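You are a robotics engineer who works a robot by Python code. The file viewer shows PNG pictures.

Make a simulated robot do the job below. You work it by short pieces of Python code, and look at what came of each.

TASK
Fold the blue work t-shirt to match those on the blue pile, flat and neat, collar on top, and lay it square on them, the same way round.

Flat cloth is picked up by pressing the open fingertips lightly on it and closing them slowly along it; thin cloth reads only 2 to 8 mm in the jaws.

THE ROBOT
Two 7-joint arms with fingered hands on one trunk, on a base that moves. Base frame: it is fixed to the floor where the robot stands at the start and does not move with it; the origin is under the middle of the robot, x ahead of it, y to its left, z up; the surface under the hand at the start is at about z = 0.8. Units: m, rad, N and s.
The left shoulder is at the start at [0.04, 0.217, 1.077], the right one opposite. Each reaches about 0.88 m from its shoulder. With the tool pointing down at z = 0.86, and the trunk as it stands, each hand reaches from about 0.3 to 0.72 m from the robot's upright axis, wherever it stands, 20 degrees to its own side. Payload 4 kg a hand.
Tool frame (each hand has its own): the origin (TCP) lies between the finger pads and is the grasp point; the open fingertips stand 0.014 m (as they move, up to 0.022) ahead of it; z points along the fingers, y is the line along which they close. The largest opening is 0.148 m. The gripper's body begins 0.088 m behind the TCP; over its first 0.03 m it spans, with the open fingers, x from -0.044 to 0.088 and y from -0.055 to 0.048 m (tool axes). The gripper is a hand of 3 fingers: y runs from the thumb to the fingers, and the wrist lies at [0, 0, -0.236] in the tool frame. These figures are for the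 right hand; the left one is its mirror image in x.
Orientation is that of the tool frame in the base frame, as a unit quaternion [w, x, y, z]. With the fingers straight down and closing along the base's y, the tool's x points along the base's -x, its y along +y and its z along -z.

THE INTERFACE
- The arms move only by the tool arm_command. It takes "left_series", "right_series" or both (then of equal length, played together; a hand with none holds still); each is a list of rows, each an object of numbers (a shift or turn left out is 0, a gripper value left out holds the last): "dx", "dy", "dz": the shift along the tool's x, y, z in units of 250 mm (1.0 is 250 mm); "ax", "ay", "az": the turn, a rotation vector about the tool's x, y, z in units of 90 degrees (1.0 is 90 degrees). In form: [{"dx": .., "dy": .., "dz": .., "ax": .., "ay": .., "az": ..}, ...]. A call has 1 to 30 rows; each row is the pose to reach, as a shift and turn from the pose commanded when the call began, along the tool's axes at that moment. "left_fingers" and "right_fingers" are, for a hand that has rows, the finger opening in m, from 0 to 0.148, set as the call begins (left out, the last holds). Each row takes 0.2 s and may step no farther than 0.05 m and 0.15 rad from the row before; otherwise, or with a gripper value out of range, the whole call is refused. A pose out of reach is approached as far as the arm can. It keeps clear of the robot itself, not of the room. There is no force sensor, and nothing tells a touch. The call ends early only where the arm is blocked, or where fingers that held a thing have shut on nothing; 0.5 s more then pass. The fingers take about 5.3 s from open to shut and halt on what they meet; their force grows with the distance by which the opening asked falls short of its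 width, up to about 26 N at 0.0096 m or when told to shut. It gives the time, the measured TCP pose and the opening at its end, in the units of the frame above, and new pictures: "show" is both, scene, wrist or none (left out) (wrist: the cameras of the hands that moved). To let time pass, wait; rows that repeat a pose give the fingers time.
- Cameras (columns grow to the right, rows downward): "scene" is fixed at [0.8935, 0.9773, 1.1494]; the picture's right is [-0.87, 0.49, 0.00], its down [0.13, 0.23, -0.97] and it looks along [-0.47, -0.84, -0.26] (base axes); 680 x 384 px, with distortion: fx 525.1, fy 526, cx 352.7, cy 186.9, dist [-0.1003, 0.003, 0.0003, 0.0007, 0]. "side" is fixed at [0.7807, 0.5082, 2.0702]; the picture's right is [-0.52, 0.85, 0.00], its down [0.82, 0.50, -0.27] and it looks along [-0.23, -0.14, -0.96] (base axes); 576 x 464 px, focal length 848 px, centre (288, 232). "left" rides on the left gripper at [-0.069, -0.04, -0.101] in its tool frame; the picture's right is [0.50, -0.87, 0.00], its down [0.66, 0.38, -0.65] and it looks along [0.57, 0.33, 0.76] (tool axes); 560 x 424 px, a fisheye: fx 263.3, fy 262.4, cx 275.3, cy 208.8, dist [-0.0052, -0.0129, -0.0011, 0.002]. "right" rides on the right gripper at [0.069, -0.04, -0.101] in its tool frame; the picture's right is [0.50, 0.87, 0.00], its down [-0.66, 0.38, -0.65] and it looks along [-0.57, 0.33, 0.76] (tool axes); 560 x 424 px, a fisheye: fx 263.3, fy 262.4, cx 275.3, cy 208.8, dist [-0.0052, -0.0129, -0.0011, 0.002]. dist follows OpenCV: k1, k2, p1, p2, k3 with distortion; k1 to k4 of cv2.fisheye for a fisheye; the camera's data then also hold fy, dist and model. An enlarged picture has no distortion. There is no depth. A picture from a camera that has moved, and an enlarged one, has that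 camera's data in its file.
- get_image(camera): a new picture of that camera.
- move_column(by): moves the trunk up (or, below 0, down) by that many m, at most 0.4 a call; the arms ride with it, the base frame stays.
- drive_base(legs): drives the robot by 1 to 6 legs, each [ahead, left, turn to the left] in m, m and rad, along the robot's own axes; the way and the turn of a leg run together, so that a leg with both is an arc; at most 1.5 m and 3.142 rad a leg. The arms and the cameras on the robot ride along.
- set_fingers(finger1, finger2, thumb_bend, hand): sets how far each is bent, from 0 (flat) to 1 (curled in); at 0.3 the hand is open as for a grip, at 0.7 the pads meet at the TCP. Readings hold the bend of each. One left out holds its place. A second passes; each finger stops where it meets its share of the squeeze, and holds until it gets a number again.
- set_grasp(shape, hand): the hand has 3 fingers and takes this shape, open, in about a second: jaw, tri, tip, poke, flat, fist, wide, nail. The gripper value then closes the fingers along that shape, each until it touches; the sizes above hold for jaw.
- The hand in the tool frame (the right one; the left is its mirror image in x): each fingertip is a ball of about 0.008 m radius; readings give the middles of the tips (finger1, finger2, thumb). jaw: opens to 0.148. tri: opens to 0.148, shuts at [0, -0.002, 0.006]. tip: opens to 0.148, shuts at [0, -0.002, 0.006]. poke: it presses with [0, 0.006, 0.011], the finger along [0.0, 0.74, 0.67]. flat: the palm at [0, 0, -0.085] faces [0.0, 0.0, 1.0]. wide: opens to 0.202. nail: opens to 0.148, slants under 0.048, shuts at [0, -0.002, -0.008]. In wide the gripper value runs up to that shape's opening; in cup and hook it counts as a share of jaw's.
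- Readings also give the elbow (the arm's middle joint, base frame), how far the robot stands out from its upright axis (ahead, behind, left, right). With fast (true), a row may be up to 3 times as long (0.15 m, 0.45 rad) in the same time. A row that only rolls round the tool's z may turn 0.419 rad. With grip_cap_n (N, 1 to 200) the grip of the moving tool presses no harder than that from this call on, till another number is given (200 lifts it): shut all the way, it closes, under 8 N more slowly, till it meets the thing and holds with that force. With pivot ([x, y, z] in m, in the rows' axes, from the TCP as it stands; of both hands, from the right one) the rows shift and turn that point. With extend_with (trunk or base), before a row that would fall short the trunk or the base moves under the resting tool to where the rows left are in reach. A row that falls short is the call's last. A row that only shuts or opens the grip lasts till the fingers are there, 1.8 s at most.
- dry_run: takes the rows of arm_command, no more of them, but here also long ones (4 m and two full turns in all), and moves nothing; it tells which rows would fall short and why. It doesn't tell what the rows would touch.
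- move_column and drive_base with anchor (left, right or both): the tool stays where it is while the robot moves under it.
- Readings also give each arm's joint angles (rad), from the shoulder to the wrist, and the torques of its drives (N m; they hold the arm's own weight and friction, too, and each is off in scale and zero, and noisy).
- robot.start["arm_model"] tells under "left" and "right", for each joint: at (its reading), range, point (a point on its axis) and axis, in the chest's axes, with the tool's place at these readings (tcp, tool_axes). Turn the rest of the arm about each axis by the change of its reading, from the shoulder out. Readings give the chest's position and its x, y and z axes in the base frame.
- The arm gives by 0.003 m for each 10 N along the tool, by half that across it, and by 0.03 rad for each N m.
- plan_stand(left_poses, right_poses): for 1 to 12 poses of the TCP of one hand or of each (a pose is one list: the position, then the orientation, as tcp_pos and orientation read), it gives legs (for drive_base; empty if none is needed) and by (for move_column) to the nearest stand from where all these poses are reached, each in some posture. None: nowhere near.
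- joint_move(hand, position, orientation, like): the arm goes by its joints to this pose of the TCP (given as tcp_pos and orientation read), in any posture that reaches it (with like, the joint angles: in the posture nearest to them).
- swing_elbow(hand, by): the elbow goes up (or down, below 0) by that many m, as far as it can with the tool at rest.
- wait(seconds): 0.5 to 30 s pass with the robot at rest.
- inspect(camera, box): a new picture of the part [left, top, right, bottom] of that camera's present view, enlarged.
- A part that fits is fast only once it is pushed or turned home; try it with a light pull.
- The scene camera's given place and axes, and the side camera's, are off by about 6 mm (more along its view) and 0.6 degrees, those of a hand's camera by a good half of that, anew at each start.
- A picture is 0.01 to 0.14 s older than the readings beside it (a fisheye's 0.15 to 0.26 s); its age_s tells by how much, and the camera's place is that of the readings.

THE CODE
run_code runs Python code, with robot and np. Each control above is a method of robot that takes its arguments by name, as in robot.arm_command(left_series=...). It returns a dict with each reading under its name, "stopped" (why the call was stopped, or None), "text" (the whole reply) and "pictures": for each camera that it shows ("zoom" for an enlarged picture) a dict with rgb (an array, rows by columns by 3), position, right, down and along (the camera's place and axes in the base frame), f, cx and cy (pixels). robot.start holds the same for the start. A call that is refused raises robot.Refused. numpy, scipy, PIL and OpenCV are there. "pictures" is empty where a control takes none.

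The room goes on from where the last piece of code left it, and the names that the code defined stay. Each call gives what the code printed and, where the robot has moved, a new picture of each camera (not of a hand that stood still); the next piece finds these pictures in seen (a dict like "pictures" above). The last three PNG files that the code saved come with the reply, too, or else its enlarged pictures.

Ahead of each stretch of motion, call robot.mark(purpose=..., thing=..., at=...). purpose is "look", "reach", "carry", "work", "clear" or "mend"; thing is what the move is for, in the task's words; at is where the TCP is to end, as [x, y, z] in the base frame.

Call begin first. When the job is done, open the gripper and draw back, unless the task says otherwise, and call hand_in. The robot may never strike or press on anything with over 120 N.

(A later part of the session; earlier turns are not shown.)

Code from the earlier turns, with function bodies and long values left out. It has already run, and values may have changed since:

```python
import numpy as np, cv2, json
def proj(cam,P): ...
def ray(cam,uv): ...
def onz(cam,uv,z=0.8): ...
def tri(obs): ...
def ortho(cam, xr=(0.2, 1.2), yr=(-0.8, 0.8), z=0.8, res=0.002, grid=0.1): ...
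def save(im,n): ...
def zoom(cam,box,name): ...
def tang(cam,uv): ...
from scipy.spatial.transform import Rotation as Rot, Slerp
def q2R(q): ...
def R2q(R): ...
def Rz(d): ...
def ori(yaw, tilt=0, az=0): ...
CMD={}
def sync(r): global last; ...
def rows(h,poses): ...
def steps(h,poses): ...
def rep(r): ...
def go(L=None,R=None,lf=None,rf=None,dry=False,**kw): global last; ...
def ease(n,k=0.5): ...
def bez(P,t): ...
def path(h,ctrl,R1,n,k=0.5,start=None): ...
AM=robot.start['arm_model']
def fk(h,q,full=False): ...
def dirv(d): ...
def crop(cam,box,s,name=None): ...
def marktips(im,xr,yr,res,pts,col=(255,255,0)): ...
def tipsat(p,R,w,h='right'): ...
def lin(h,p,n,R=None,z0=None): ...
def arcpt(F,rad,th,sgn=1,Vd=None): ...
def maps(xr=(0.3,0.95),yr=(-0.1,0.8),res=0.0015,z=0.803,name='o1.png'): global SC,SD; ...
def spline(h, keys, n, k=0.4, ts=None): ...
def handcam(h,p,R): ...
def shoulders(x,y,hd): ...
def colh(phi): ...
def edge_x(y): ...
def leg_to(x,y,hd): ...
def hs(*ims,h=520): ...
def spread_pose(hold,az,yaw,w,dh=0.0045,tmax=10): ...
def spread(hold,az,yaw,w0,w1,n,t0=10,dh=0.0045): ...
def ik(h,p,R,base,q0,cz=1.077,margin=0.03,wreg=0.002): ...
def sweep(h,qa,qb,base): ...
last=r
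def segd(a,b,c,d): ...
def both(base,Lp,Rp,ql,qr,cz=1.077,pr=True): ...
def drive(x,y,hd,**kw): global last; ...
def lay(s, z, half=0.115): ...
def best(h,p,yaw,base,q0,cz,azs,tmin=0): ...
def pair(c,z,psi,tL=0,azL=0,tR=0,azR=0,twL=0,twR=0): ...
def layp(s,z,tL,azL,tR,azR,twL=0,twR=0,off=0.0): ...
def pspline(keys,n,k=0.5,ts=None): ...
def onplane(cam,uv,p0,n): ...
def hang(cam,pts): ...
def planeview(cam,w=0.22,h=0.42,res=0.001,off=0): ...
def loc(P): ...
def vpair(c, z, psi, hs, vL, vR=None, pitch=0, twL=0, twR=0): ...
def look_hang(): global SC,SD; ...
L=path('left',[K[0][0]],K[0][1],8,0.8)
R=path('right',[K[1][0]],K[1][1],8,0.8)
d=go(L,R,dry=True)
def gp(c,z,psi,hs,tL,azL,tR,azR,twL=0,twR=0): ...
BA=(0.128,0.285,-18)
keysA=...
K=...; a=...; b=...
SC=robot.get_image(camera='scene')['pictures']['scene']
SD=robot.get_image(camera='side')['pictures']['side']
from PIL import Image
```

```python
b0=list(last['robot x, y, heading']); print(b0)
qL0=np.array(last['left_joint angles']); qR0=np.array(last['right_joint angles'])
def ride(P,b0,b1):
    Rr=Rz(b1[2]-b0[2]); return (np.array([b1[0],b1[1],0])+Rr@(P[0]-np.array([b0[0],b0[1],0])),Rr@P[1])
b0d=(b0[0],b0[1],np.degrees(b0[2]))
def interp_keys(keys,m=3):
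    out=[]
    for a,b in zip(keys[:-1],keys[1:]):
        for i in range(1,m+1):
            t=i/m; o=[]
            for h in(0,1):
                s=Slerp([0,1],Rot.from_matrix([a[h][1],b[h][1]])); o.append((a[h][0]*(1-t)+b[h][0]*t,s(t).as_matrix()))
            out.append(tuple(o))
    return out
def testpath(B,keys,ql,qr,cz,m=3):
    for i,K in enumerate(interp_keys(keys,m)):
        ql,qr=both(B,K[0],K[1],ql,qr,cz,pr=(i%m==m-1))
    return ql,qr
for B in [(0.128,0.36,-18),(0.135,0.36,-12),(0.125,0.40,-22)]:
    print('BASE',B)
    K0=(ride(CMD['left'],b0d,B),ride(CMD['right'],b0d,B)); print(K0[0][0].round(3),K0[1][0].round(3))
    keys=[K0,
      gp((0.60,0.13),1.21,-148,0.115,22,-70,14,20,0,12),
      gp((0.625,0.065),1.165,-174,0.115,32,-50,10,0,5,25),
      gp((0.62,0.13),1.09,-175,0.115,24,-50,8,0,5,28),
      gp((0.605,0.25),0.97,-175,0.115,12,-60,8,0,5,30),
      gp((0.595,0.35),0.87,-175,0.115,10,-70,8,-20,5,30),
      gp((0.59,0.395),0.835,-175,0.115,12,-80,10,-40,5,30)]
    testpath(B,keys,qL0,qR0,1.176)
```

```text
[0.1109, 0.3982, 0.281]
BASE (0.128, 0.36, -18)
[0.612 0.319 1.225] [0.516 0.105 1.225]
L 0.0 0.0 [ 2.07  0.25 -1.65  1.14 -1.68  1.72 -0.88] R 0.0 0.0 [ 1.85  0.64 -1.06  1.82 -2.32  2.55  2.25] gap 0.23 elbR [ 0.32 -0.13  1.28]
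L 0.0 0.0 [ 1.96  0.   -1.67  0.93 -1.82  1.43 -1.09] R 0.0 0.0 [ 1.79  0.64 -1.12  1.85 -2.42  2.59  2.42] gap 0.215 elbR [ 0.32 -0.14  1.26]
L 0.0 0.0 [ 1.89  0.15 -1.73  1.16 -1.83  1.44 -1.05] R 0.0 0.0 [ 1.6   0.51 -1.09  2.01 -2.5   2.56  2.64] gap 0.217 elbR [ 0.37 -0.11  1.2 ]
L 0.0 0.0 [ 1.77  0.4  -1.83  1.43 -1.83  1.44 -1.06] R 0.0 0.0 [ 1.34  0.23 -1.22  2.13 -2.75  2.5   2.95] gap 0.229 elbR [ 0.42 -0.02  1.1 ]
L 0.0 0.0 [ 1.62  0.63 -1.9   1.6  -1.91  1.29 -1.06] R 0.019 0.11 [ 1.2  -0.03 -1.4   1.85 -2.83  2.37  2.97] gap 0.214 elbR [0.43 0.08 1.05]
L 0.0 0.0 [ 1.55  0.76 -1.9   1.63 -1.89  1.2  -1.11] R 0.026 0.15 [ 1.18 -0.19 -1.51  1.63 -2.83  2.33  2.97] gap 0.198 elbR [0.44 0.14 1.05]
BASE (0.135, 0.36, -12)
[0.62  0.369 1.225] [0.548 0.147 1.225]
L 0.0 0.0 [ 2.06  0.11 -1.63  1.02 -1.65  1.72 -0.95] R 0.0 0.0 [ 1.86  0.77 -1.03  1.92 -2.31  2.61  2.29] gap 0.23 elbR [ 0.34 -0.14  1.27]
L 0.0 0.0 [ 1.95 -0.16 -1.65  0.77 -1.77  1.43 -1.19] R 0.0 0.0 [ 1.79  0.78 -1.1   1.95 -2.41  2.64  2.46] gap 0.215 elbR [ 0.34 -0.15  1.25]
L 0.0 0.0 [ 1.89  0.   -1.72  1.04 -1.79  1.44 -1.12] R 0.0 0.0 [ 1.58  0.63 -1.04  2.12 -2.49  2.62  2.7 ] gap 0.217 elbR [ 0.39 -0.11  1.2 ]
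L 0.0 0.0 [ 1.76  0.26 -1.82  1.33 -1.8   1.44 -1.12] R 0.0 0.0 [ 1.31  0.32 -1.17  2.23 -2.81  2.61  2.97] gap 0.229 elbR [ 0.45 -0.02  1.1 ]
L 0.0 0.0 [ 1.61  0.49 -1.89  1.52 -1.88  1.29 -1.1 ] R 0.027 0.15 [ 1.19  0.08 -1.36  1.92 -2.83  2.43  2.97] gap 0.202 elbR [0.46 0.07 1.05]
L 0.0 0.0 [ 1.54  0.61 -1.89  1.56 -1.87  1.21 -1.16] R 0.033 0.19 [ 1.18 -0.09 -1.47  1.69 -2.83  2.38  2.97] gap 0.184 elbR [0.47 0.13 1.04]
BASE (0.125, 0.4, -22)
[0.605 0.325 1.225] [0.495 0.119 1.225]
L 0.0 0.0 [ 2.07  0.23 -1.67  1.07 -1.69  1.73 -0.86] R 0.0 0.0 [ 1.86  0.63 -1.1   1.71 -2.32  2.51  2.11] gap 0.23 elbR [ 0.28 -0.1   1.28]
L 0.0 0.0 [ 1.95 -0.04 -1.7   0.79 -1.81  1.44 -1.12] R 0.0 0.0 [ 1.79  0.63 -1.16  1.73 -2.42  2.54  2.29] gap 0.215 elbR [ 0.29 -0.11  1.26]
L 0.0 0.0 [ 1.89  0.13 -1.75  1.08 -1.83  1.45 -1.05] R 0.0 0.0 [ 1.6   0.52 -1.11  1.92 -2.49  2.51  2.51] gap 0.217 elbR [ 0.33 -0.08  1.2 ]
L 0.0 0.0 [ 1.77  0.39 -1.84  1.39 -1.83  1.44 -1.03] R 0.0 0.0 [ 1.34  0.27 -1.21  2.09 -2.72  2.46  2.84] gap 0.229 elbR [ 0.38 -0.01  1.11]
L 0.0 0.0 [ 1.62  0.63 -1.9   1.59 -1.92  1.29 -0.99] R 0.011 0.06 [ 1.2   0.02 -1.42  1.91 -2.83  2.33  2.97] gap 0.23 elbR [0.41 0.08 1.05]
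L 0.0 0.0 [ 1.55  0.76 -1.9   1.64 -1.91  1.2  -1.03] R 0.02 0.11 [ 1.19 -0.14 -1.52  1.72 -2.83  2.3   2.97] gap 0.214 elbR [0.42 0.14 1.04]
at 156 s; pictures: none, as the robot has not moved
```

```python
for B,cz in [((0.125,0.39,-20),1.176),((0.125,0.39,-20),1.26)]:
  for (tR,azR,twR) in [(25,-10,25),(35,-10,20),(30,10,25)]:
    print('BASE',B,cz,tR,azR,twR)
    K0=(ride(CMD['left'],b0d,B),ride(CMD['right'],b0d,B))
    keys=[K0,
      gp((0.60,0.13),1.21,-148,0.115,22,-70,28,30,0,12),
      gp((0.615,0.07),1.165,-174,0.115,32,-50,tR,0,5,twR),
      gp((0.61,0.135),1.09,-175,0.115,24,-50,tR,0,5,twR),
      gp((0.60,0.25),0.97,-175,0.115,12,-60,tR,azR,5,twR),
      gp((0.595,0.35),0.87,-175,0.115,10,-70,tR,azR,5,twR),
      gp((0.59,0.395),0.835,-175,0.115,12,-80,tR,azR,5,twR)]
    testpath(B,keys,qL0,qR0,cz)
```

```text
BASE (0.125, 0.39, -20) 1.176 25 -10 25
L 0.0 0.0 [ 2.07  0.21 -1.66  1.06 -1.68  1.73 -0.88] R 0.0 0.0 [ 1.65  0.73 -0.8   1.89 -2.29  2.38  2.28] gap 0.23 elbR [ 0.28 -0.14  1.22]
L 0.0 0.0 [ 1.96 -0.02 -1.69  0.89 -1.82  1.43 -1.07] R 0.0 0.0 [ 1.66  0.73 -0.94  2.06 -2.5   2.45  2.52] gap 0.22 elbR [ 0.28 -0.14  1.22]
L 0.0 0.0 [ 1.9   0.14 -1.74  1.14 -1.83  1.44 -1.02] R 0.0 0.0 [ 1.5   0.6  -0.97  2.26 -2.64  2.45  2.79] gap 0.224 elbR [ 0.32 -0.11  1.17]
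L 0.0 0.0 [ 1.77  0.37 -1.84  1.4  -1.83  1.44 -1.03] R 0.025 0.12 [ 1.37  0.33 -1.24  2.26 -2.83  2.43  2.97] gap 0.229 elbR [ 0.38 -0.03  1.12]
L 0.0 0.0 [ 1.62  0.61 -1.9   1.57 -1.9   1.29 -1.02] R 0.052 0.29 [ 1.23  0.1  -1.39  1.96 -2.83  2.23  2.97] gap 0.23 elbR [0.41 0.05 1.06]
L 0.0 0.0 [ 1.55  0.73 -1.9   1.62 -1.9   1.2  -1.06] R 0.058 0.35 [ 1.18 -0.04 -1.45  1.79 -2.83  2.16  2.97] gap 0.223 elbR [0.42 0.1  1.04]
BASE (0.125, 0.39, -20) 1.176 35 -10 20
L 0.0 0.0 [ 2.07  0.21 -1.66  1.06 -1.68  1.73 -0.88] R 0.0 0.0 [ 1.65  0.73 -0.8   1.89 -2.29  2.38  2.28] gap 0.23 elbR [ 0.28 -0.14  1.22]
L 0.0 0.0 [ 1.96 -0.02 -1.69  0.89 -1.82  1.43 -1.07] R 0.0 0.0 [ 1.55  0.77 -0.81  2.21 -2.58  2.39  2.68] gap 0.22 elbR [ 0.27 -0.14  1.19]
L 0.0 0.0 [ 1.9   0.14 -1.74  1.14 -1.83  1.44 -1.02] R 0.0 0.0 [ 1.43  0.63 -0.92  2.41 -2.77  2.42  2.93] gap 0.224 elbR [ 0.31 -0.12  1.15]
L 0.0 0.0 [ 1.77  0.37 -1.84  1.4  -1.83  1.44 -1.03] R 0.049 0.25 [ 1.35  0.42 -1.17  2.31 -2.83  2.34  2.97] gap 0.229 elbR [ 0.36 -0.06  1.11]
L 0.0 0.0 [ 1.62  0.61 -1.9   1.57 -1.9   1.29 -1.02] R 0.075 0.43 [ 1.21  0.18 -1.33  2.01 -2.83  2.13  2.97] gap 0.23 elbR [0.4  0.02 1.05]
L 0.0 0.0 [ 1.55  0.73 -1.9   1.62 -1.9   1.2  -1.06] R 0.082 0.49 [ 1.17  0.04 -1.41  1.83 -2.83  2.07  2.97] gap 0.226 elbR [0.41 0.07 1.04]
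BASE (0.125, 0.39, -20) 1.176 30 10 25
L 0.0 0.0 [ 2.07  0.21 -1.66  1.06 -1.68  1.73 -0.88] R 0.0 0.0 [ 1.65  0.73 -0.8   1.89 -2.29  2.38  2.28] gap 0.23 elbR [ 0.28 -0.14  1.22]
L 0.0 0.0 [ 1.96 -0.02 -1.69  0.89 -1.82  1.43 -1.07] R 0.0 0.0 [ 1.61  0.76 -0.88  2.13 -2.53  2.41  2.56] gap 0.22 elbR [ 0.27 -0.14  1.21]
L 0.0 0.0 [ 1.9   0.14 -1.74  1.14 -1.83  1.44 -1.02] R 0.0 0.0 [ 1.47  0.62 -0.95  2.34 -2.69  2.42  2.83] gap 0.224 elbR [ 0.31 -0.11  1.16]
L 0.0 0.0 [ 1.77  0.37 -1.84  1.4  -1.83  1.44 -1.03] R 0.024 0.12 [ 1.2   0.44 -1.07  2.36 -2.83  2.28  2.97] gap 0.229 elbR [ 0.35 -0.06  1.07]
L 0.0 0.0 [ 1.62  0.61 -1.9   1.57 -1.9   1.29 -1.02] R 0.052 0.3 [ 1.05  0.26 -1.23  2.11 -2.83  2.02  2.97] gap 0.23 elbR [0.36 0.   1.01]
L 0.0 0.0 [ 1.55  0.73 -1.9   1.62 -1.9   1.2  -1.06] R 0.059 0.36 [ 1.    0.16 -1.3   1.97 -2.83  1.93  2.97] gap 0.23 elbR [0.37 0.04 0.99]
BASE (0.125, 0.39, -20) 1.26 25 -10 25
L 0.0 0.0 [ 1.94  0.28 -1.66  1.27 -1.74  1.55 -0.7 ] R 0.0 0.0 [ 1.4   0.77 -0.73  2.06 -2.35  2.27  2.36] gap 0.23 elbR [ 0.27 -0.14  1.24]
L 0.0 0.0 [ 1.84  0.03 -1.72  1.06 -1.91  1.29 -0.88] R 0.0 0.0 [ 1.42  0.77 -0.91  2.2  -2.6   2.36  2.6 ] gap 0.22 elbR [ 0.27 -0.14  1.24]
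L 0.0 0.0 [ 1.77  0.16 -1.79  1.23 -1.91  1.31 -0.88] R 0.0 0.0 [ 1.28  0.63 -1.02  2.35 -2.81  2.36  2.82] gap 0.224 elbR [ 0.3  -0.11  1.19]
L 0.0 0.0 [ 1.63  0.36 -1.88  1.38 -1.89  1.29 -0.96] R 0.036 0.2 [ 1.21  0.4  -1.32  2.18 -2.83  2.18  2.97] gap 0.229 elbR [ 0.36 -0.05  1.15]
L 0.0 0.0 [ 1.47  0.56 -1.93  1.47 -1.95  1.14 -0.98] R 0.055 0.34 [ 1.07  0.14 -1.46  1.82 -2.83  1.97  2.97] gap 0.225 elbR [0.38 0.04 1.09]
L 0.0 0.0 [ 1.39  0.67 -1.93  1.49 -1.92  1.04 -1.05] R 0.061 0.38 [ 1.02 -0.01 -1.52  1.63 -2.83  1.9   2.97] gap 0.216 elbR [0.39 0.1  1.07]
BASE (0.125, 0.39, -20) 1.26 35 -10 20
L 0.0 0.0 [ 1.94  0.28 -1.66  1.27 -1.74  1.55 -0.7 ] R 0.0 0.0 [ 1.4   0.77 -0.73  2.06 -2.35  2.27  2.36] gap 0.23 elbR [ 0.27 -0.14  1.24]
L 0.0 0.0 [ 1.84  0.03 -1.72  1.06 -1.91  1.29 -0.88] R 0.0 0.0 [ 1.29  0.8  -0.79  2.34 -2.71  2.29  2.74] gap 0.22 elbR [ 0.25 -0.15  1.21]
L 0.0 0.0 [ 1.77  0.16 -1.79  1.23 -1.91  1.31 -0.88] R 0.009 0.04 [ 1.22  0.71 -0.99  2.44 -2.83  2.21  2.97] gap 0.224 elbR [ 0.28 -0.13  1.17]
L 0.0 0.0 [ 1.63  0.36 -1.88  1.38 -1.89  1.29 -0.96] R 0.058 0.32 [ 1.14  0.5  -1.23  2.24 -2.83  2.06  2.97] gap 0.229 elbR [ 0.33 -0.07  1.13]
L 0.0 0.0 [ 1.47  0.56 -1.93  1.47 -1.95  1.14 -0.98] R 0.077 0.48 [ 1.01  0.24 -1.38  1.89 -2.83  1.83  2.97] gap 0.23 elbR [0.36 0.01 1.07]
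L 0.0 0.0 [ 1.39  0.67 -1.93  1.49 -1.92  1.04 -1.05] R 0.082 0.52 [ 0.97  0.09 -1.45  1.69 -2.83  1.76  2.97] gap 0.225 elbR [0.37 0.07 1.06]
BASE (0.125, 0.39, -20) 1.26 30 10 25
L 0.0 0.0 [ 1.94  0.28 -1.66  1.27 -1.74  1.55 -0.7 ] R 0.0 0.0 [ 1.4   0.77 -0.73  2.06 -2.35  2.27  2.36] gap 0.23 elbR [ 0.27 -0.14  1.24]
L 0.0 0.0 [ 1.84  0.03 -1.72  1.06 -1.91  1.29 -0.88] R 0.0 0.0 [ 1.36  0.79 -0.86  2.27 -2.64  2.31  2.63] gap 0.22 elbR [ 0.26 -0.15  1.22]
L 0.0 0.0 [ 1.77  0.16 -1.79  1.23 -1.91  1.31 -0.88] R 0.0 0.0 [ 1.27  0.66 -1.05  2.42 -2.83  2.27  2.91] gap 0.224 elbR [ 0.29 -0.12  1.19]
L 0.0 0.0 [ 1.63  0.36 -1.88  1.38 -1.89  1.29 -0.96] R 0.032 0.18 [ 1.01  0.52 -1.15  2.28 -2.83  1.99  2.97] gap 0.229 elbR [ 0.3  -0.07  1.1 ]
L 0.0 0.0 [ 1.47  0.56 -1.93  1.47 -1.95  1.14 -0.98] R 0.053 0.33 [ 0.88  0.31 -1.3   1.98 -2.83  1.73  2.97] gap 0.23 elbR [ 0.32 -0.    1.04]
L 0.0 0.0 [ 1.39  0.67 -1.93  1.49 -1.92  1.04 -1.05] R 0.058 0.38 [ 0.83  0.2  -1.36  1.82 -2.83  1.64  2.97] gap 0.23 elbR [0.33 0.04 1.02]
at 156 s; pictures: none, as the robot has not moved
```

```python
for B,cz in [((0.125,0.39,-20),1.176)]:
  for (tR,azR,twR) in [(20,90,25),(25,110,20),(18,120,25)]:
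    print('BASE',B,cz,tR,azR,twR)
    K0=(ride(CMD['left'],b0d,B),ride(CMD['right'],b0d,B))
    keys=[K0,
      gp((0.60,0.13),1.21,-148,0.115,22,-70,20,30,0,12),
      gp((0.615,0.06),1.165,-174,0.115,32,-55,8,0,5,twR),
      gp((0.61,0.13),1.09,-175,0.115,24,-50,5,20,5,twR),
      gp((0.605,0.25),0.97,-175,0.115,12,-60,tR/2,azR,5,twR),
      gp((0.60,0.35),0.87,-175,0.115,5,-20,tR*.85,azR,5,twR),
      gp((0.595,0.40),0.835,-175,0.115,8,30,tR,azR,5,twR)]
    testpath(B,keys,qL0,qR0,cz)
```

```text
BASE (0.125, 0.39, -20) 1.176 20 90 25
L 0.0 0.0 [ 2.07  0.21 -1.66  1.06 -1.68  1.73 -0.88] R 0.0 0.0 [ 1.76  0.69 -0.95  1.8  -2.3   2.47  2.2 ] gap 0.23 elbR [ 0.29 -0.13  1.25]
L 0.0 0.0 [ 1.94 -0.05 -1.66  0.81 -1.78  1.43 -1.12] R 0.0 0.0 [ 1.81  0.67 -1.17  1.77 -2.41  2.58  2.3 ] gap 0.218 elbR [ 0.29 -0.12  1.26]
L 0.0 0.0 [ 1.9   0.12 -1.74  1.12 -1.83  1.45 -1.02] R 0.0 0.0 [ 1.59  0.54 -1.08  1.94 -2.47  2.57  2.57] gap 0.21 elbR [ 0.34 -0.09  1.2 ]
L 0.0 0.0 [ 1.76  0.37 -1.84  1.37 -1.82  1.44 -1.05] R 0.0 0.0 [ 1.23  0.31 -1.05  2.   -2.6   2.45  2.84] gap 0.225 elbR [ 0.38 -0.02  1.07]
L 0.0 0.0 [ 1.67  0.51 -1.97  1.51 -1.93  1.39 -1.02] R 0.0 0.0 [ 0.95  0.13 -1.11  1.95 -2.78  2.26  2.95] gap 0.227 elbR [0.37 0.05 0.97]
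L 0.0 0.0 [ 1.65  0.56 -2.06  1.6  -2.05  1.38 -0.94] R 0.002 0.01 [ 0.85  0.05 -1.14  1.87 -2.83  2.15  2.97] gap 0.215 elbR [0.36 0.09 0.94]
BASE (0.125, 0.39, -20) 1.176 25 110 20
L 0.0 0.0 [ 2.07  0.21 -1.66  1.06 -1.68  1.73 -0.88] R 0.0 0.0 [ 1.76  0.69 -0.95  1.8  -2.3   2.47  2.2 ] gap 0.23 elbR [ 0.29 -0.13  1.25]
L 0.0 0.0 [ 1.94 -0.05 -1.66  0.81 -1.78  1.43 -1.12] R 0.0 0.0 [ 1.8   0.67 -1.16  1.77 -2.43  2.6   2.37] gap 0.218 elbR [ 0.29 -0.12  1.26]
L 0.0 0.0 [ 1.9   0.12 -1.74  1.12 -1.83  1.45 -1.02] R 0.0 0.0 [ 1.58  0.54 -1.07  1.94 -2.49  2.59  2.64] gap 0.21 elbR [ 0.34 -0.09  1.2 ]
L 0.0 0.0 [ 1.76  0.37 -1.84  1.37 -1.82  1.44 -1.05] R 0.0 0.0 [ 1.22  0.29 -1.03  1.93 -2.57  2.49  2.87] gap 0.216 elbR [ 0.38 -0.02  1.07]
L 0.0 0.0 [ 1.67  0.51 -1.97  1.51 -1.93  1.39 -1.02] R 0.0 0.0 [ 0.93  0.12 -1.05  1.83 -2.7   2.29  2.95] gap 0.21 elbR [0.37 0.05 0.97]
L 0.0 0.0 [ 1.65  0.56 -2.06  1.6  -2.05  1.38 -0.94] R 0.0 0.0 [ 0.83  0.03 -1.07  1.75 -2.74  2.2   2.96] gap 0.194 elbR [0.36 0.09 0.94]
BASE (0.125, 0.39, -20) 1.176 18 120 25
L 0.0 0.0 [ 2.07  0.21 -1.66  1.06 -1.68  1.73 -0.88] R 0.0 0.0 [ 1.76  0.69 -0.95  1.8  -2.3   2.47  2.2 ] gap 0.23 elbR [ 0.29 -0.13  1.25]
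L 0.0 0.0 [ 1.94 -0.05 -1.66  0.81 -1.78  1.43 -1.12] R 0.0 0.0 [ 1.81  0.67 -1.17  1.77 -2.41  2.58  2.3 ] gap 0.218 elbR [ 0.29 -0.12  1.26]
L 0.0 0.0 [ 1.9   0.12 -1.74  1.12 -1.83  1.45 -1.02] R 0.0 0.0 [ 1.59  0.54 -1.08  1.94 -2.47  2.57  2.57] gap 0.21 elbR [ 0.34 -0.09  1.2 ]
L 0.0 0.0 [ 1.76  0.37 -1.84  1.37 -1.82  1.44 -1.05] R 0.0 0.0 [ 1.27  0.28 -1.1   1.92 -2.57  2.49  2.81] gap 0.209 elbR [ 0.39 -0.01  1.09]
L 0.0 0.0 [ 1.67  0.51 -1.97  1.51 -1.93  1.39 -1.02] R 0.0 0.0 [ 1.02  0.09 -1.15  1.81 -2.71  2.33  2.9 ] gap 0.196 elbR [0.39 0.06 0.99]
L 0.0 0.0 [ 1.65  0.56 -2.06  1.6  -2.05  1.38 -0.94] R 0.0 0.0 [ 0.92 -0.01 -1.18  1.72 -2.75  2.25  2.93] gap 0.178 elbR [0.38 0.1  0.97]
at 156 s; pictures: none, as the robot has not moved
```

```python
robot.mark(purpose='mend',thing='blue work t-shirt',at=[0.60,0.39,0.835])
r=drive(0.115,0.39,-20)
K0=(CMD['left'],CMD['right'])
keys1=[gp((0.595,0.125),1.21,-148,0.115,24,-75,20,40,0,12),
       gp((0.612,0.045),1.18,-174,0.115,32,-55,8,10,5,22)]
L,R=pspline(keys1,14)
print(go(L,R,dry=True))
```

```text
t 158.4 stopped None base [0.1126, 0.3891, -0.324] chest z 1.1754
left [0.5962, 0.3433, 1.2253] err mm [0. 0. 0.] rot 0.0 w 0.0129 
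  tips [[-0.0059, 0.0004, 0.0058], [0.0113, -0.0024, 0.0073], [-0.0002, -0.0142, 0.0014]] 
  q [1.99, 0.712, -1.433, 1.559, -1.386, 1.787, -0.227] tq [12.07, -1.56, 7.5, -1.9, 0.47, -0.24, 0.0] elb [0.544, 0.704, 1.3]
right [0.4985, 0.1289, 1.2258] err mm [0. 0. 0.] rot 0.0 w 0.0059 
  tips [[0.009, 0.0087, 0.0077], [-0.0097, 0.006, 0.0016], [0.0001, -0.0066, 0.0047]] 
  q [1.569, 0.628, -0.66, 1.763, -2.056, 2.323, 2.065] tq [15.8, -0.34, 4.84, 0.31, 0.14, -0.17, 0.07] elb [0.31, -0.114, 1.199]
[('left', (np.float64(0.0301), 0.137)), ('right', (np.float64(0.0108), 0.084))]
every row is in reach
left fingertips at the last pose, as now bent (base frame): [[0.734, 0.054, 1.178], [0.718, 0.055, 1.17], [0.722, 0.045, 1.183]]
right fingertips at the last pose, as now bent (base frame): [[0.502, 0.045, 1.174], [0.509, 0.028, 1.179], [0.494, 0.03, 1.174]]
{'stopped': None, 'text': 'every row is in reach\nleft fingertips at the last pose, as now bent (base frame): [[0.734, 0.054, 1.178], [0.718, 0.055, 1.17], [0.722, 0.045, 1.183]]\nright fingertips at the last pose, as now bent (base frame): [[0.502, 0.045, 1.174], [0.509, 0.028, 1.179], [0.494, 0.03, 1.174]]', 'every row is in reach': '', 'left fingertips at the last pose, as now bent (base frame)': [[0.734, 0.054, 1.178], [0.718, 0.055, 1.17], [0.722, 0.045, 1.183]], 'right fingertips at the last pose, as now bent (base frame)': [[0.502, 0.045, 1.174], [0.509, 0.028, 1.179], [0.494, 0.03, 1.174]], 'pictures': {}}
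at 159 s; pictures: scene, right, left, side
```

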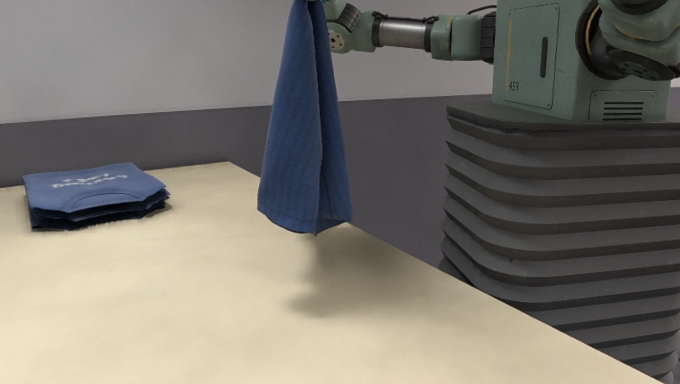

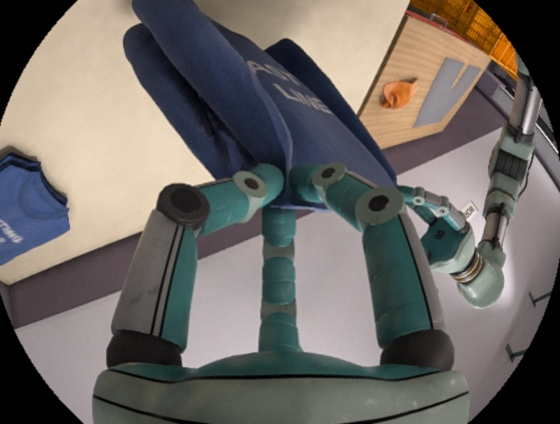

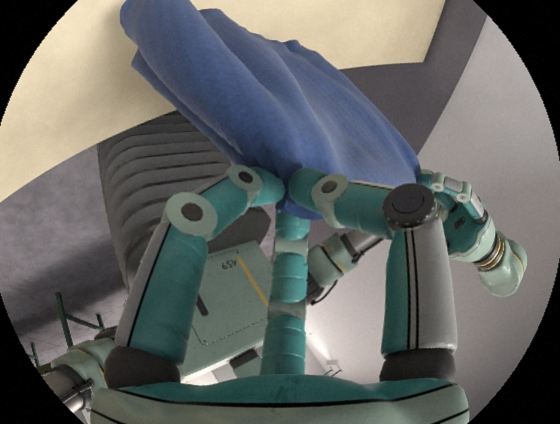

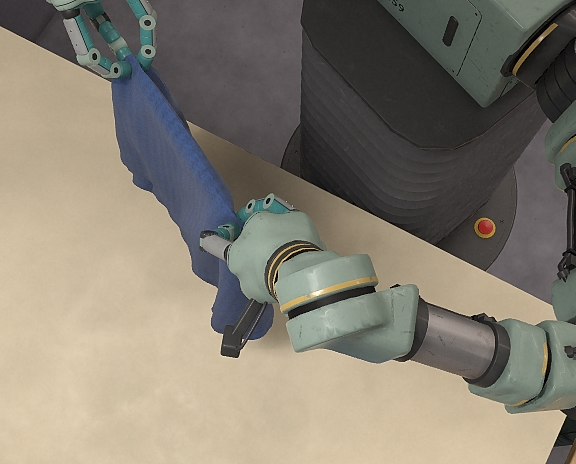

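```python
keys2=[gp((0.61,0.125),1.09,-175,0.115,24,-50,5,20,5,25),
      gp((0.605,0.245),0.97,-175,0.115,12,-60,9,120,5,25),
      gp((0.60,0.345),0.87,-175,0.115,5,-20,15,120,5,27),
      gp((0.595,0.39),0.835,-175,0.115,8,30,18,120,5,28)]
La,Ra=pspline(keys1+keys2,30)
d=go(La,Ra,dry=True)
print(np.array([p for p,_ in La]).round(3)[::3])
```

```text
[('left', (np.float64(0.0443), 0.146)), ('right', (np.float64(0.0442), 0.09))]
every row is in reach
left fingertips at the last pose, as now bent (base frame): [[0.716, 0.398, 0.829], [0.699, 0.402, 0.827], [0.705, 0.388, 0.831]]
right fingertips at the last pose, as now bent (base frame): [[0.483, 0.393, 0.831], [0.492, 0.377, 0.83], [0.476, 0.378, 0.83]]
[[0.61  0.325 1.224]
 [0.659 0.254 1.218]
 [0.698 0.169 1.208]
 [0.724 0.068 1.189]
 [0.726 0.084 1.142]
 [0.724 0.162 1.062]
 [0.72  0.253 0.972]
 [0.716 0.329 0.895]
 [0.713 0.372 0.856]
 [0.711 0.394 0.838]]
at 161 s; pictures: scene, side
```

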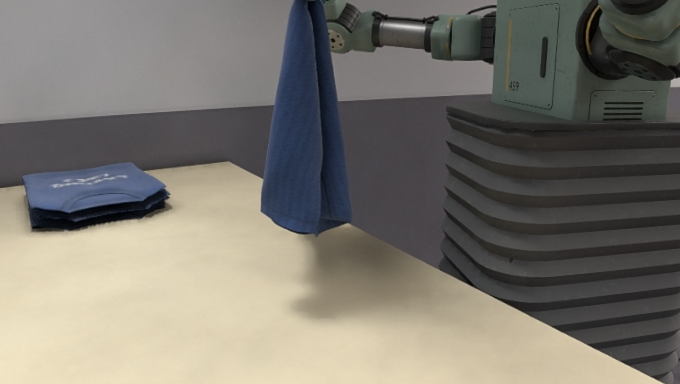

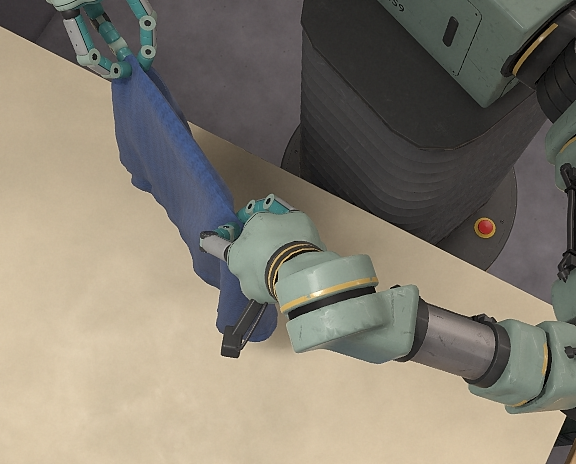

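```python
keys1=[gp((0.592,0.115),1.205,-148,0.115,25,-75,20,40,0,12),
       gp((0.61,0.02),1.172,-174,0.115,36,-58,8,0,5,22)]
L,R=pspline(keys1,16)
d=go(L,R,dry=True)
if 'every row is in reach' in d['text']:
    r=go(L,R)
```

```text
[('left', (np.float64(0.0276), 0.12)), ('right', (np.float64(0.0111), 0.074))]
every row is in reach
left fingertips at the last pose, as now bent (base frame): [[0.732, 0.028, 1.17], [0.717, 0.029, 1.162], [0.72, 0.02, 1.175]]
right fingertips at the last pose, as now bent (base frame): [[0.5, 0.02, 1.166], [0.507, 0.003, 1.172], [0.492, 0.005, 1.166]]
t 167.6 stopped None base [0.1126, 0.3891, -0.324] chest z 1.1746
left [0.7246, 0.0328, 1.1722] err mm [0.2 0.8 0.2] rot 0.004 w 0.0125 
  tips [[-0.0054, 0.0008, 0.0063], [0.0105, -0.0049, 0.0063], [-0.0006, -0.0139, 0.0006]] 
  q [1.923, -0.188, -1.611, 0.592, -1.756, 1.379, -1.204] tq [15.85, 2.1, 4.23, -2.15, -0.09, -0.55, 0.09] elb [0.504, 0.385, 1.296]
right [0.4964, 0.0081, 1.1723] err mm [0.8 0.1 0.3] rot 0.005 w 0.0059 
  tips [[0.0074, 0.0087, 0.0068], [-0.01, 0.0071, 0.0012], [0.0001, -0.0066, 0.0047]] 
  q [1.901, 0.771, -1.276, 1.719, -2.316, 2.501, 2.29] tq [15.12, -2.93, 5.81, -0.63, 0.08, 0.14, 0.03] elb [0.259, -0.132, 1.275]
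at 168 s; pictures: scene, right, left, side
```

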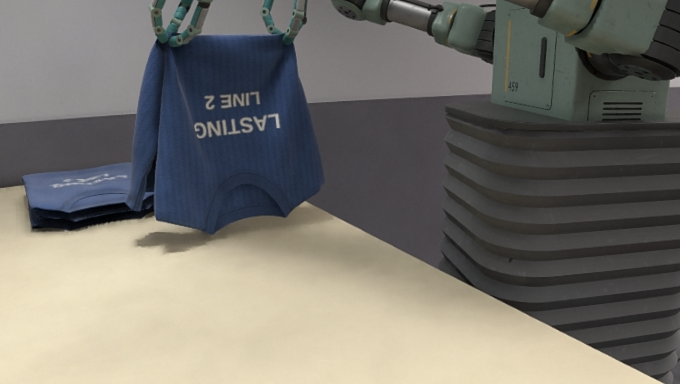

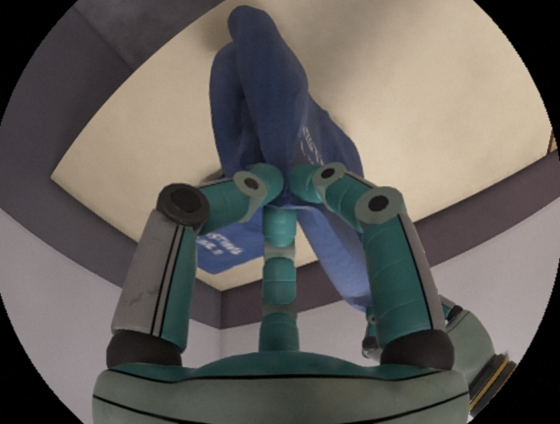

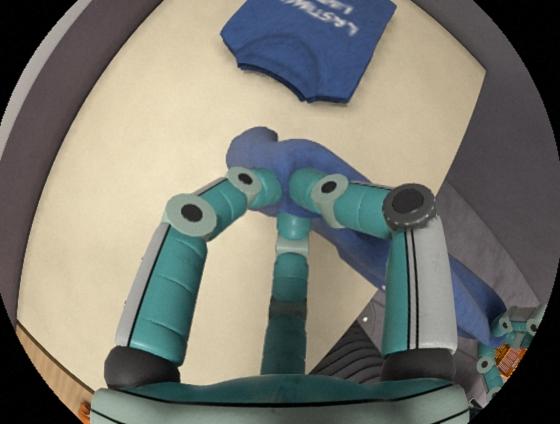

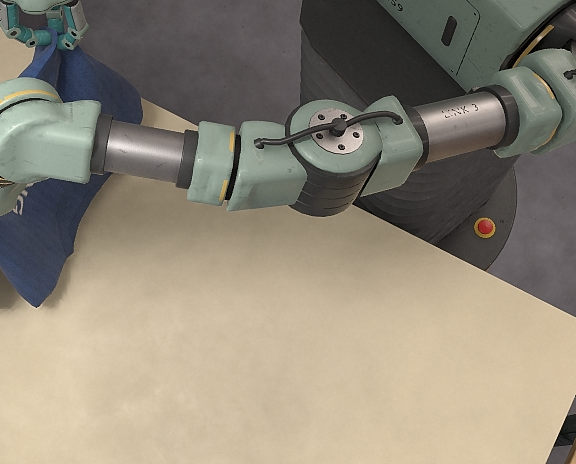

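```python
z=zoom('scene',[100,10,360,260],'z1.png')
keys2=[gp((0.61,0.095),1.125,-175,0.116,29,-52,6,10,5,24),
      gp((0.607,0.175),1.055,-175,0.116,20,-52,4,60,5,25),
      gp((0.603,0.26),0.97,-175,0.116,12,-60,9,120,5,25),
      gp((0.598,0.35),0.875,-175,0.116,5,-20,15,120,5,27),
      gp((0.595,0.395),0.835,-175,0.116,8,30,18,120,5,28)]
L,R=pspline(keys2,22)
d=go(L,R,dry=True)
print(np.array([p for p,_ in L]).round(3))
```

```text
z1.png {'position': array([0.894, 0.977, 1.149]), 'right': array([-0.872,  0.489,  0.   ]), 'down': array([ 0.127,  0.227, -0.966]), 'along': array([-0.472, -0.842, -0.261]), 'f': np.float64(781.8), 'cx': np.float64(530.1), 'cy': np.float64(273.3), 'age_s': np.float64(0.117), 'rgb': (385, 680, 3)}
[('left', (np.float64(0.039), 0.043)), ('right', (np.float64(0.039), 0.039))]
every row is in reach
left fingertips at the last pose, as now bent (base frame): [[0.716, 0.405, 0.829], [0.7, 0.406, 0.827], [0.706, 0.393, 0.832]]
right fingertips at the last pose, as now bent (base frame): [[0.482, 0.398, 0.83], [0.491, 0.382, 0.83], [0.475, 0.383, 0.83]]
[[0.725 0.041 1.167]
 [0.725 0.052 1.161]
 [0.725 0.065 1.153]
 [0.725 0.08  1.143]
 [0.726 0.097 1.131]
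 [0.725 0.116 1.117]
 [0.725 0.136 1.1  ]
 [0.724 0.157 1.081]
 [0.723 0.18  1.06 ]
 [0.722 0.203 1.038]
 [0.721 0.227 1.014]
 [0.72  0.251 0.989]
 [0.718 0.276 0.964]
 [0.717 0.303 0.936]
 [0.715 0.329 0.907]
 [0.714 0.351 0.884]
 [0.713 0.366 0.869]
 [0.712 0.379 0.857]
 [0.712 0.389 0.848]
 [0.711 0.396 0.841]
 [0.711 0.402 0.837]
 [0.711 0.405 0.835]]
at 170 s; pictures: scene, side, z1.png
```

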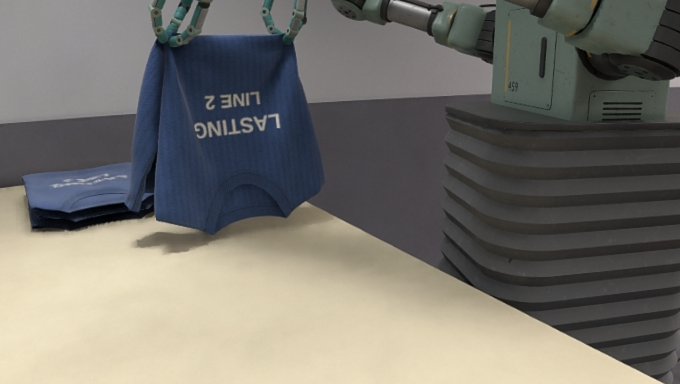

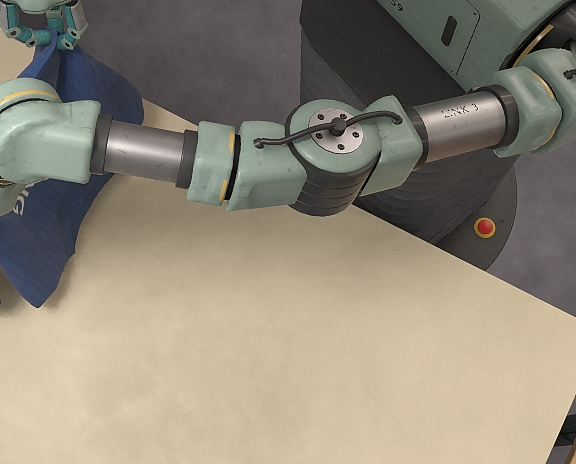

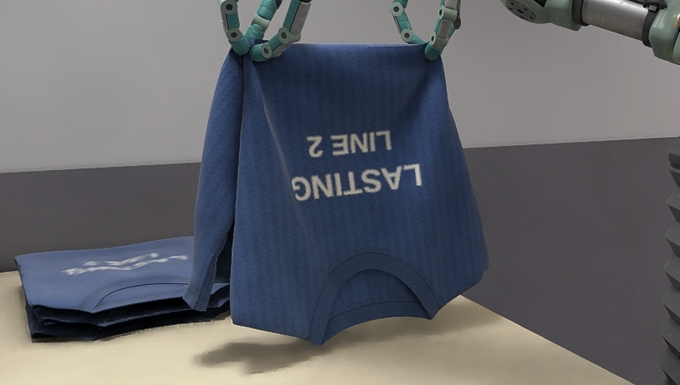

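```python
SC=robot.get_image(camera='scene')['pictures']['scene']; SD=robot.get_image(camera='side')['pictures']['side']
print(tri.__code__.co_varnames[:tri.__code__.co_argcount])
Image.fromarray(SC['rgb'][0:280,100:380]).resize((1120,1120),Image.LANCZOS).save('s1.png')
Image.fromarray(SD['rgb'][0:340,0:200]).resize((600,1020),Image.LANCZOS).save('s2.png')
for a,b in [((213,234),(39,307)),((284,217),(75,250)),((325,190),(143,115))]:
    try: print(tri([(SC,a),(SD,b)]))
    except Exception as e:
        print(tri(SC,a,SD,b))
```

```text
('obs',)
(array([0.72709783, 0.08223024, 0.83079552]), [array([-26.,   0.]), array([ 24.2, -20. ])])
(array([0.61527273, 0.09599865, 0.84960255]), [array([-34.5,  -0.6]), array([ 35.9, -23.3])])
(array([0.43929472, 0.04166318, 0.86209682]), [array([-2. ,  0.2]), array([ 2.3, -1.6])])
at 172 s; pictures: s1.png, s2.png
```

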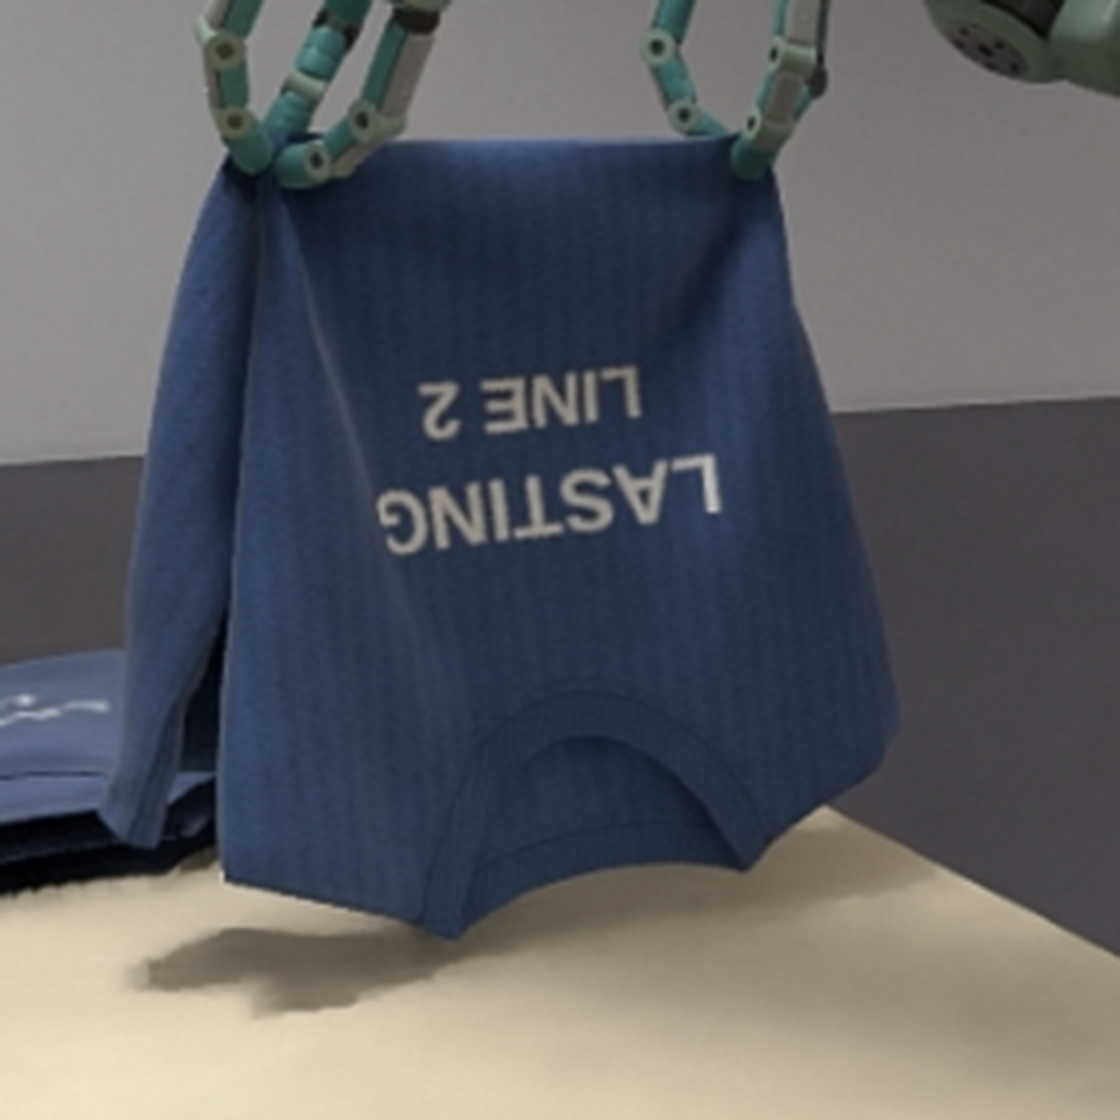

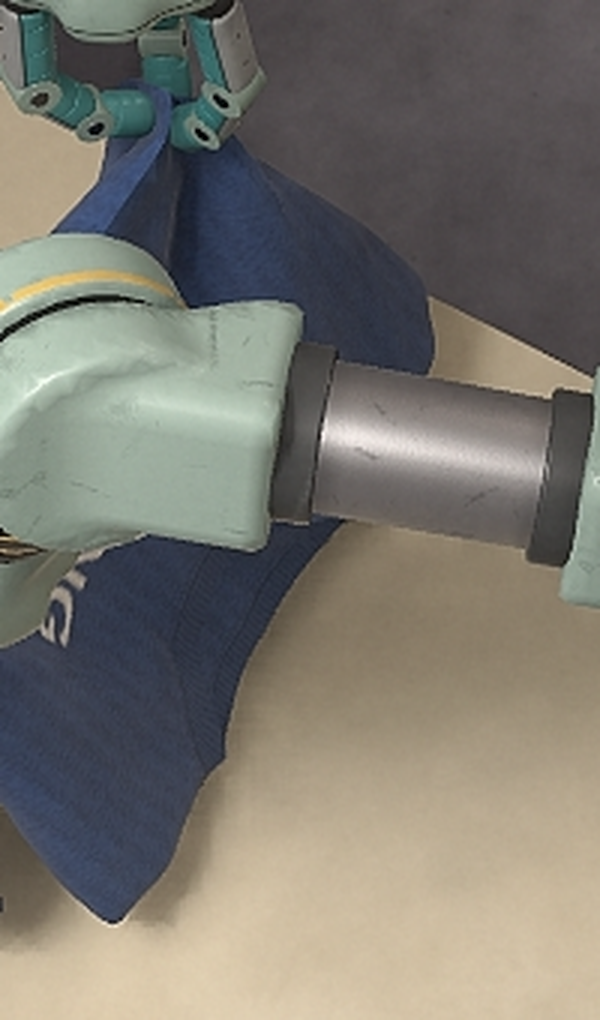

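```python
for a,b in [((155.5,220),(39,307)),((213,234.5),(74,253)),((322,191),(144,120))]:
    print(tri([(SC,a),(SD,b)]))
```

```text
(array([0.77420597, 0.08047101, 0.86413724]), [array([ 2.2, -0.1]), array([-1.7,  1.8])])
(array([0.67490434, 0.05915847, 0.81331222]), [array([ 0.4, -0. ]), array([-0.3,  0.2])])
(array([0.44703472, 0.04719364, 0.86254481]), [array([-1.2,  0.2]), array([ 1.4, -1. ])])
at 172 s; pictures: none, as the robot has not moved
```

```python
keys2=[gp((0.61,0.10),1.140,-175,0.116,29,-52,6,10,5,24),
      gp((0.607,0.182),1.068,-175,0.116,20,-52,4,60,5,25),
      gp((0.603,0.268),0.975,-175,0.116,12,-60,9,120,5,25),
      gp((0.598,0.355),0.878,-175,0.116,5,-20,15,120,5,27),
      gp((0.595,0.402),0.835,-175,0.116,8,30,18,120,5,28)]
L,R=pspline(keys2,22)
d=go(L,R,dry=True)
if 'every row is in reach' in d['text']:
    r=go(L,R)
    maps(xr=(0.3,0.95),yr=(-0.15,0.6),res=0.0012)
```

```text
[('left', (np.float64(0.039), 0.043)), ('right', (np.float64(0.039), 0.039))]
every row is in reach
left fingertips at the last pose, as now bent (base frame): [[0.716, 0.412, 0.829], [0.7, 0.413, 0.827], [0.706, 0.4, 0.832]]
right fingertips at the last pose, as now bent (base frame): [[0.482, 0.405, 0.83], [0.491, 0.389, 0.83], [0.475, 0.39, 0.83]]
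t 180.3 stopped None base [0.1126, 0.3891, -0.324] chest z 1.1746
left [0.7107, 0.4126, 0.8346] err mm [ 0.1  0.5 -0.4] rot 0.008 w 0.0125 
  tips [[-0.0054, 0.0008, 0.0063], [0.0105, -0.0049, 0.0063], [-0.0006, -0.0139, 0.0006]] 
  q [1.648, 0.536, -2.047, 1.555, -2.032, 1.382, -0.981] tq [13.79, -0.17, 7.15, -1.79, -0.1, -0.05, 0.06] elb [0.584, 0.635, 1.187]
right [0.4802, 0.3925, 0.8352] err mm [0.8 0.6 0.2] rot 0.002 w 0.0055 
  tips [[0.0066, 0.0101, 0.0061], [-0.0107, 0.0067, 0.0007], [0.0001, -0.0066, 0.0047]] 
  q [1.009, 0.026, -1.262, 1.717, -2.583, 2.091, 3.014] tq [14.58, -3.52, 5.47, 3.73, 0.44, 0.19, 0.06] elb [0.387, 0.091, 0.988]
at 181 s; pictures: scene, right, left, side, o1.png
```

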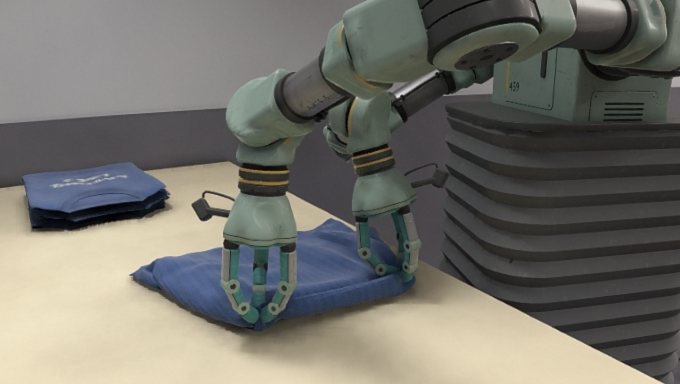

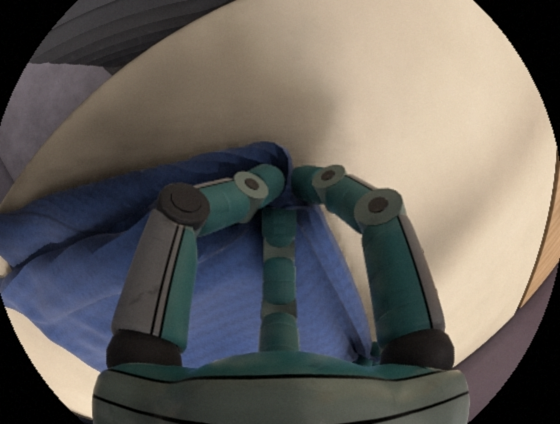

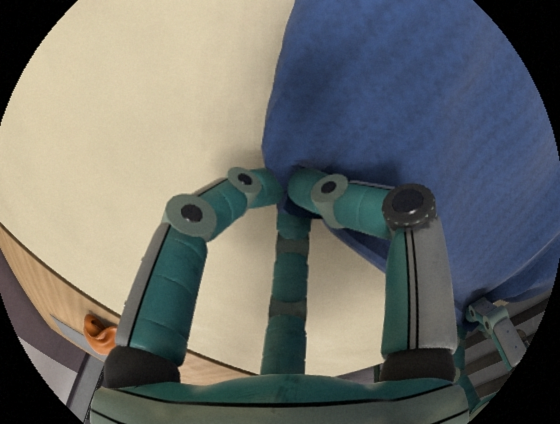

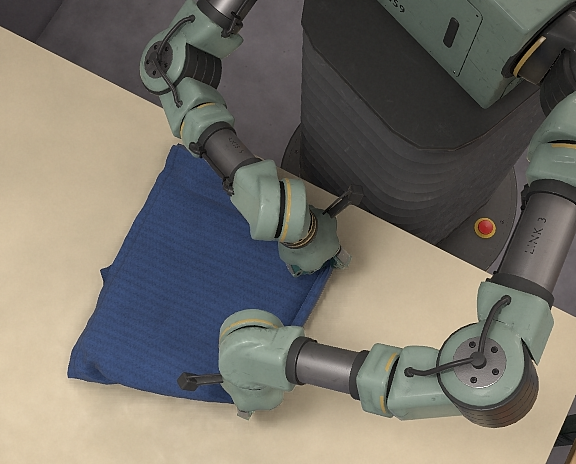

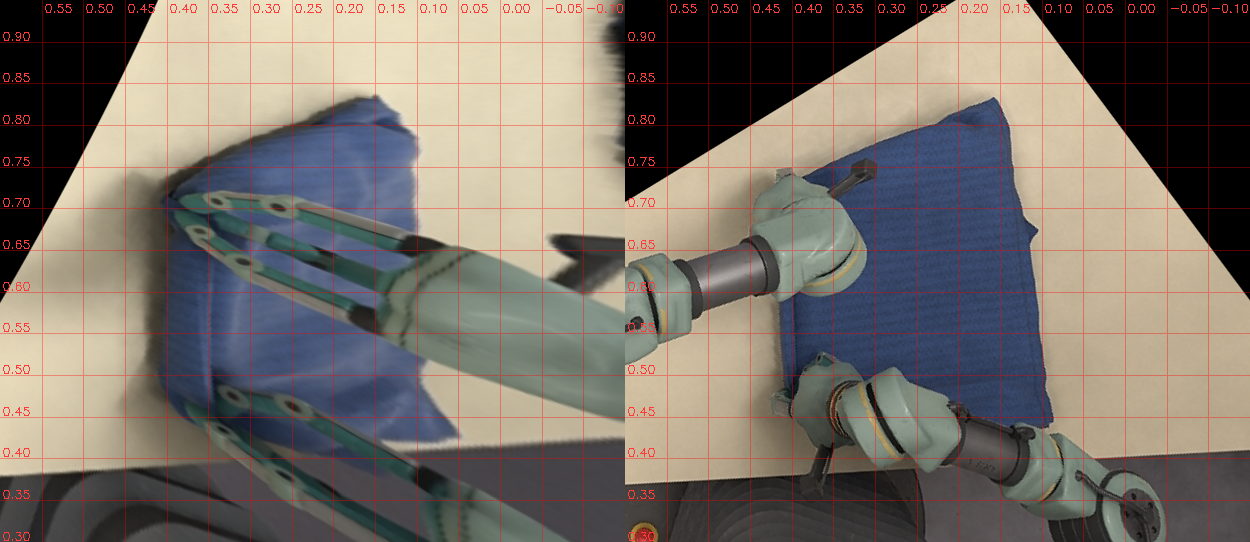

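```python
rep(last)
z=zoom('scene',[110,190,440,350],'z1.png')
z=zoom('side',[40,120,360,440],'z2.png')
```

```text
t 180.3 stopped None base [0.1126, 0.3891, -0.324] chest z 1.1746
left [0.7107, 0.4126, 0.8346] err mm [ 0.1  0.5 -0.4] rot 0.008 w 0.0125 
  tips [[-0.0054, 0.0008, 0.0063], [0.0105, -0.0049, 0.0063], [-0.0006, -0.0139, 0.0006]] 
  q [1.648, 0.536, -2.047, 1.555, -2.032, 1.382, -0.981] tq [13.79, -0.17, 7.15, -1.79, -0.1, -0.05, 0.06] elb [0.584, 0.635, 1.187]
right [0.4802, 0.3925, 0.8352] err mm [0.8 0.6 0.2] rot 0.002 w 0.0055 
  tips [[0.0066, 0.0101, 0.0061], [-0.0107, 0.0067, 0.0007], [0.0001, -0.0066, 0.0047]] 
  q [1.009, 0.026, -1.262, 1.717, -2.583, 2.091, 3.014] tq [14.58, -3.52, 5.47, 3.73, 0.44, 0.19, 0.06] elb [0.387, 0.091, 0.988]
z1.png {'position': array([0.894, 0.977, 1.149]), 'right': array([-0.872,  0.489,  0.   ]), 'down': array([ 0.127,  0.227, -0.966]), 'along': array([-0.472, -0.842, -0.261]), 'f': np.float64(1051.4), 'cx': np.float64(503.0), 'cy': np.float64(20.7), 'age_s': np.float64(0.135), 'rgb': (385, 680, 3)}
z2.png {'position': array([0.781, 0.508, 2.07 ]), 'right': array([-0.521,  0.854,  0.   ]), 'down': array([ 0.821,  0.501, -0.274]), 'along': array([-0.234, -0.143, -0.962]), 'f': np.float64(1228.9), 'cx': np.float64(415.6), 'cy': np.float64(162.4), 'age_s': np.float64(0.118), 'rgb': (464, 576, 3)}
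at 183 s; pictures: z1.png, z2.png
```

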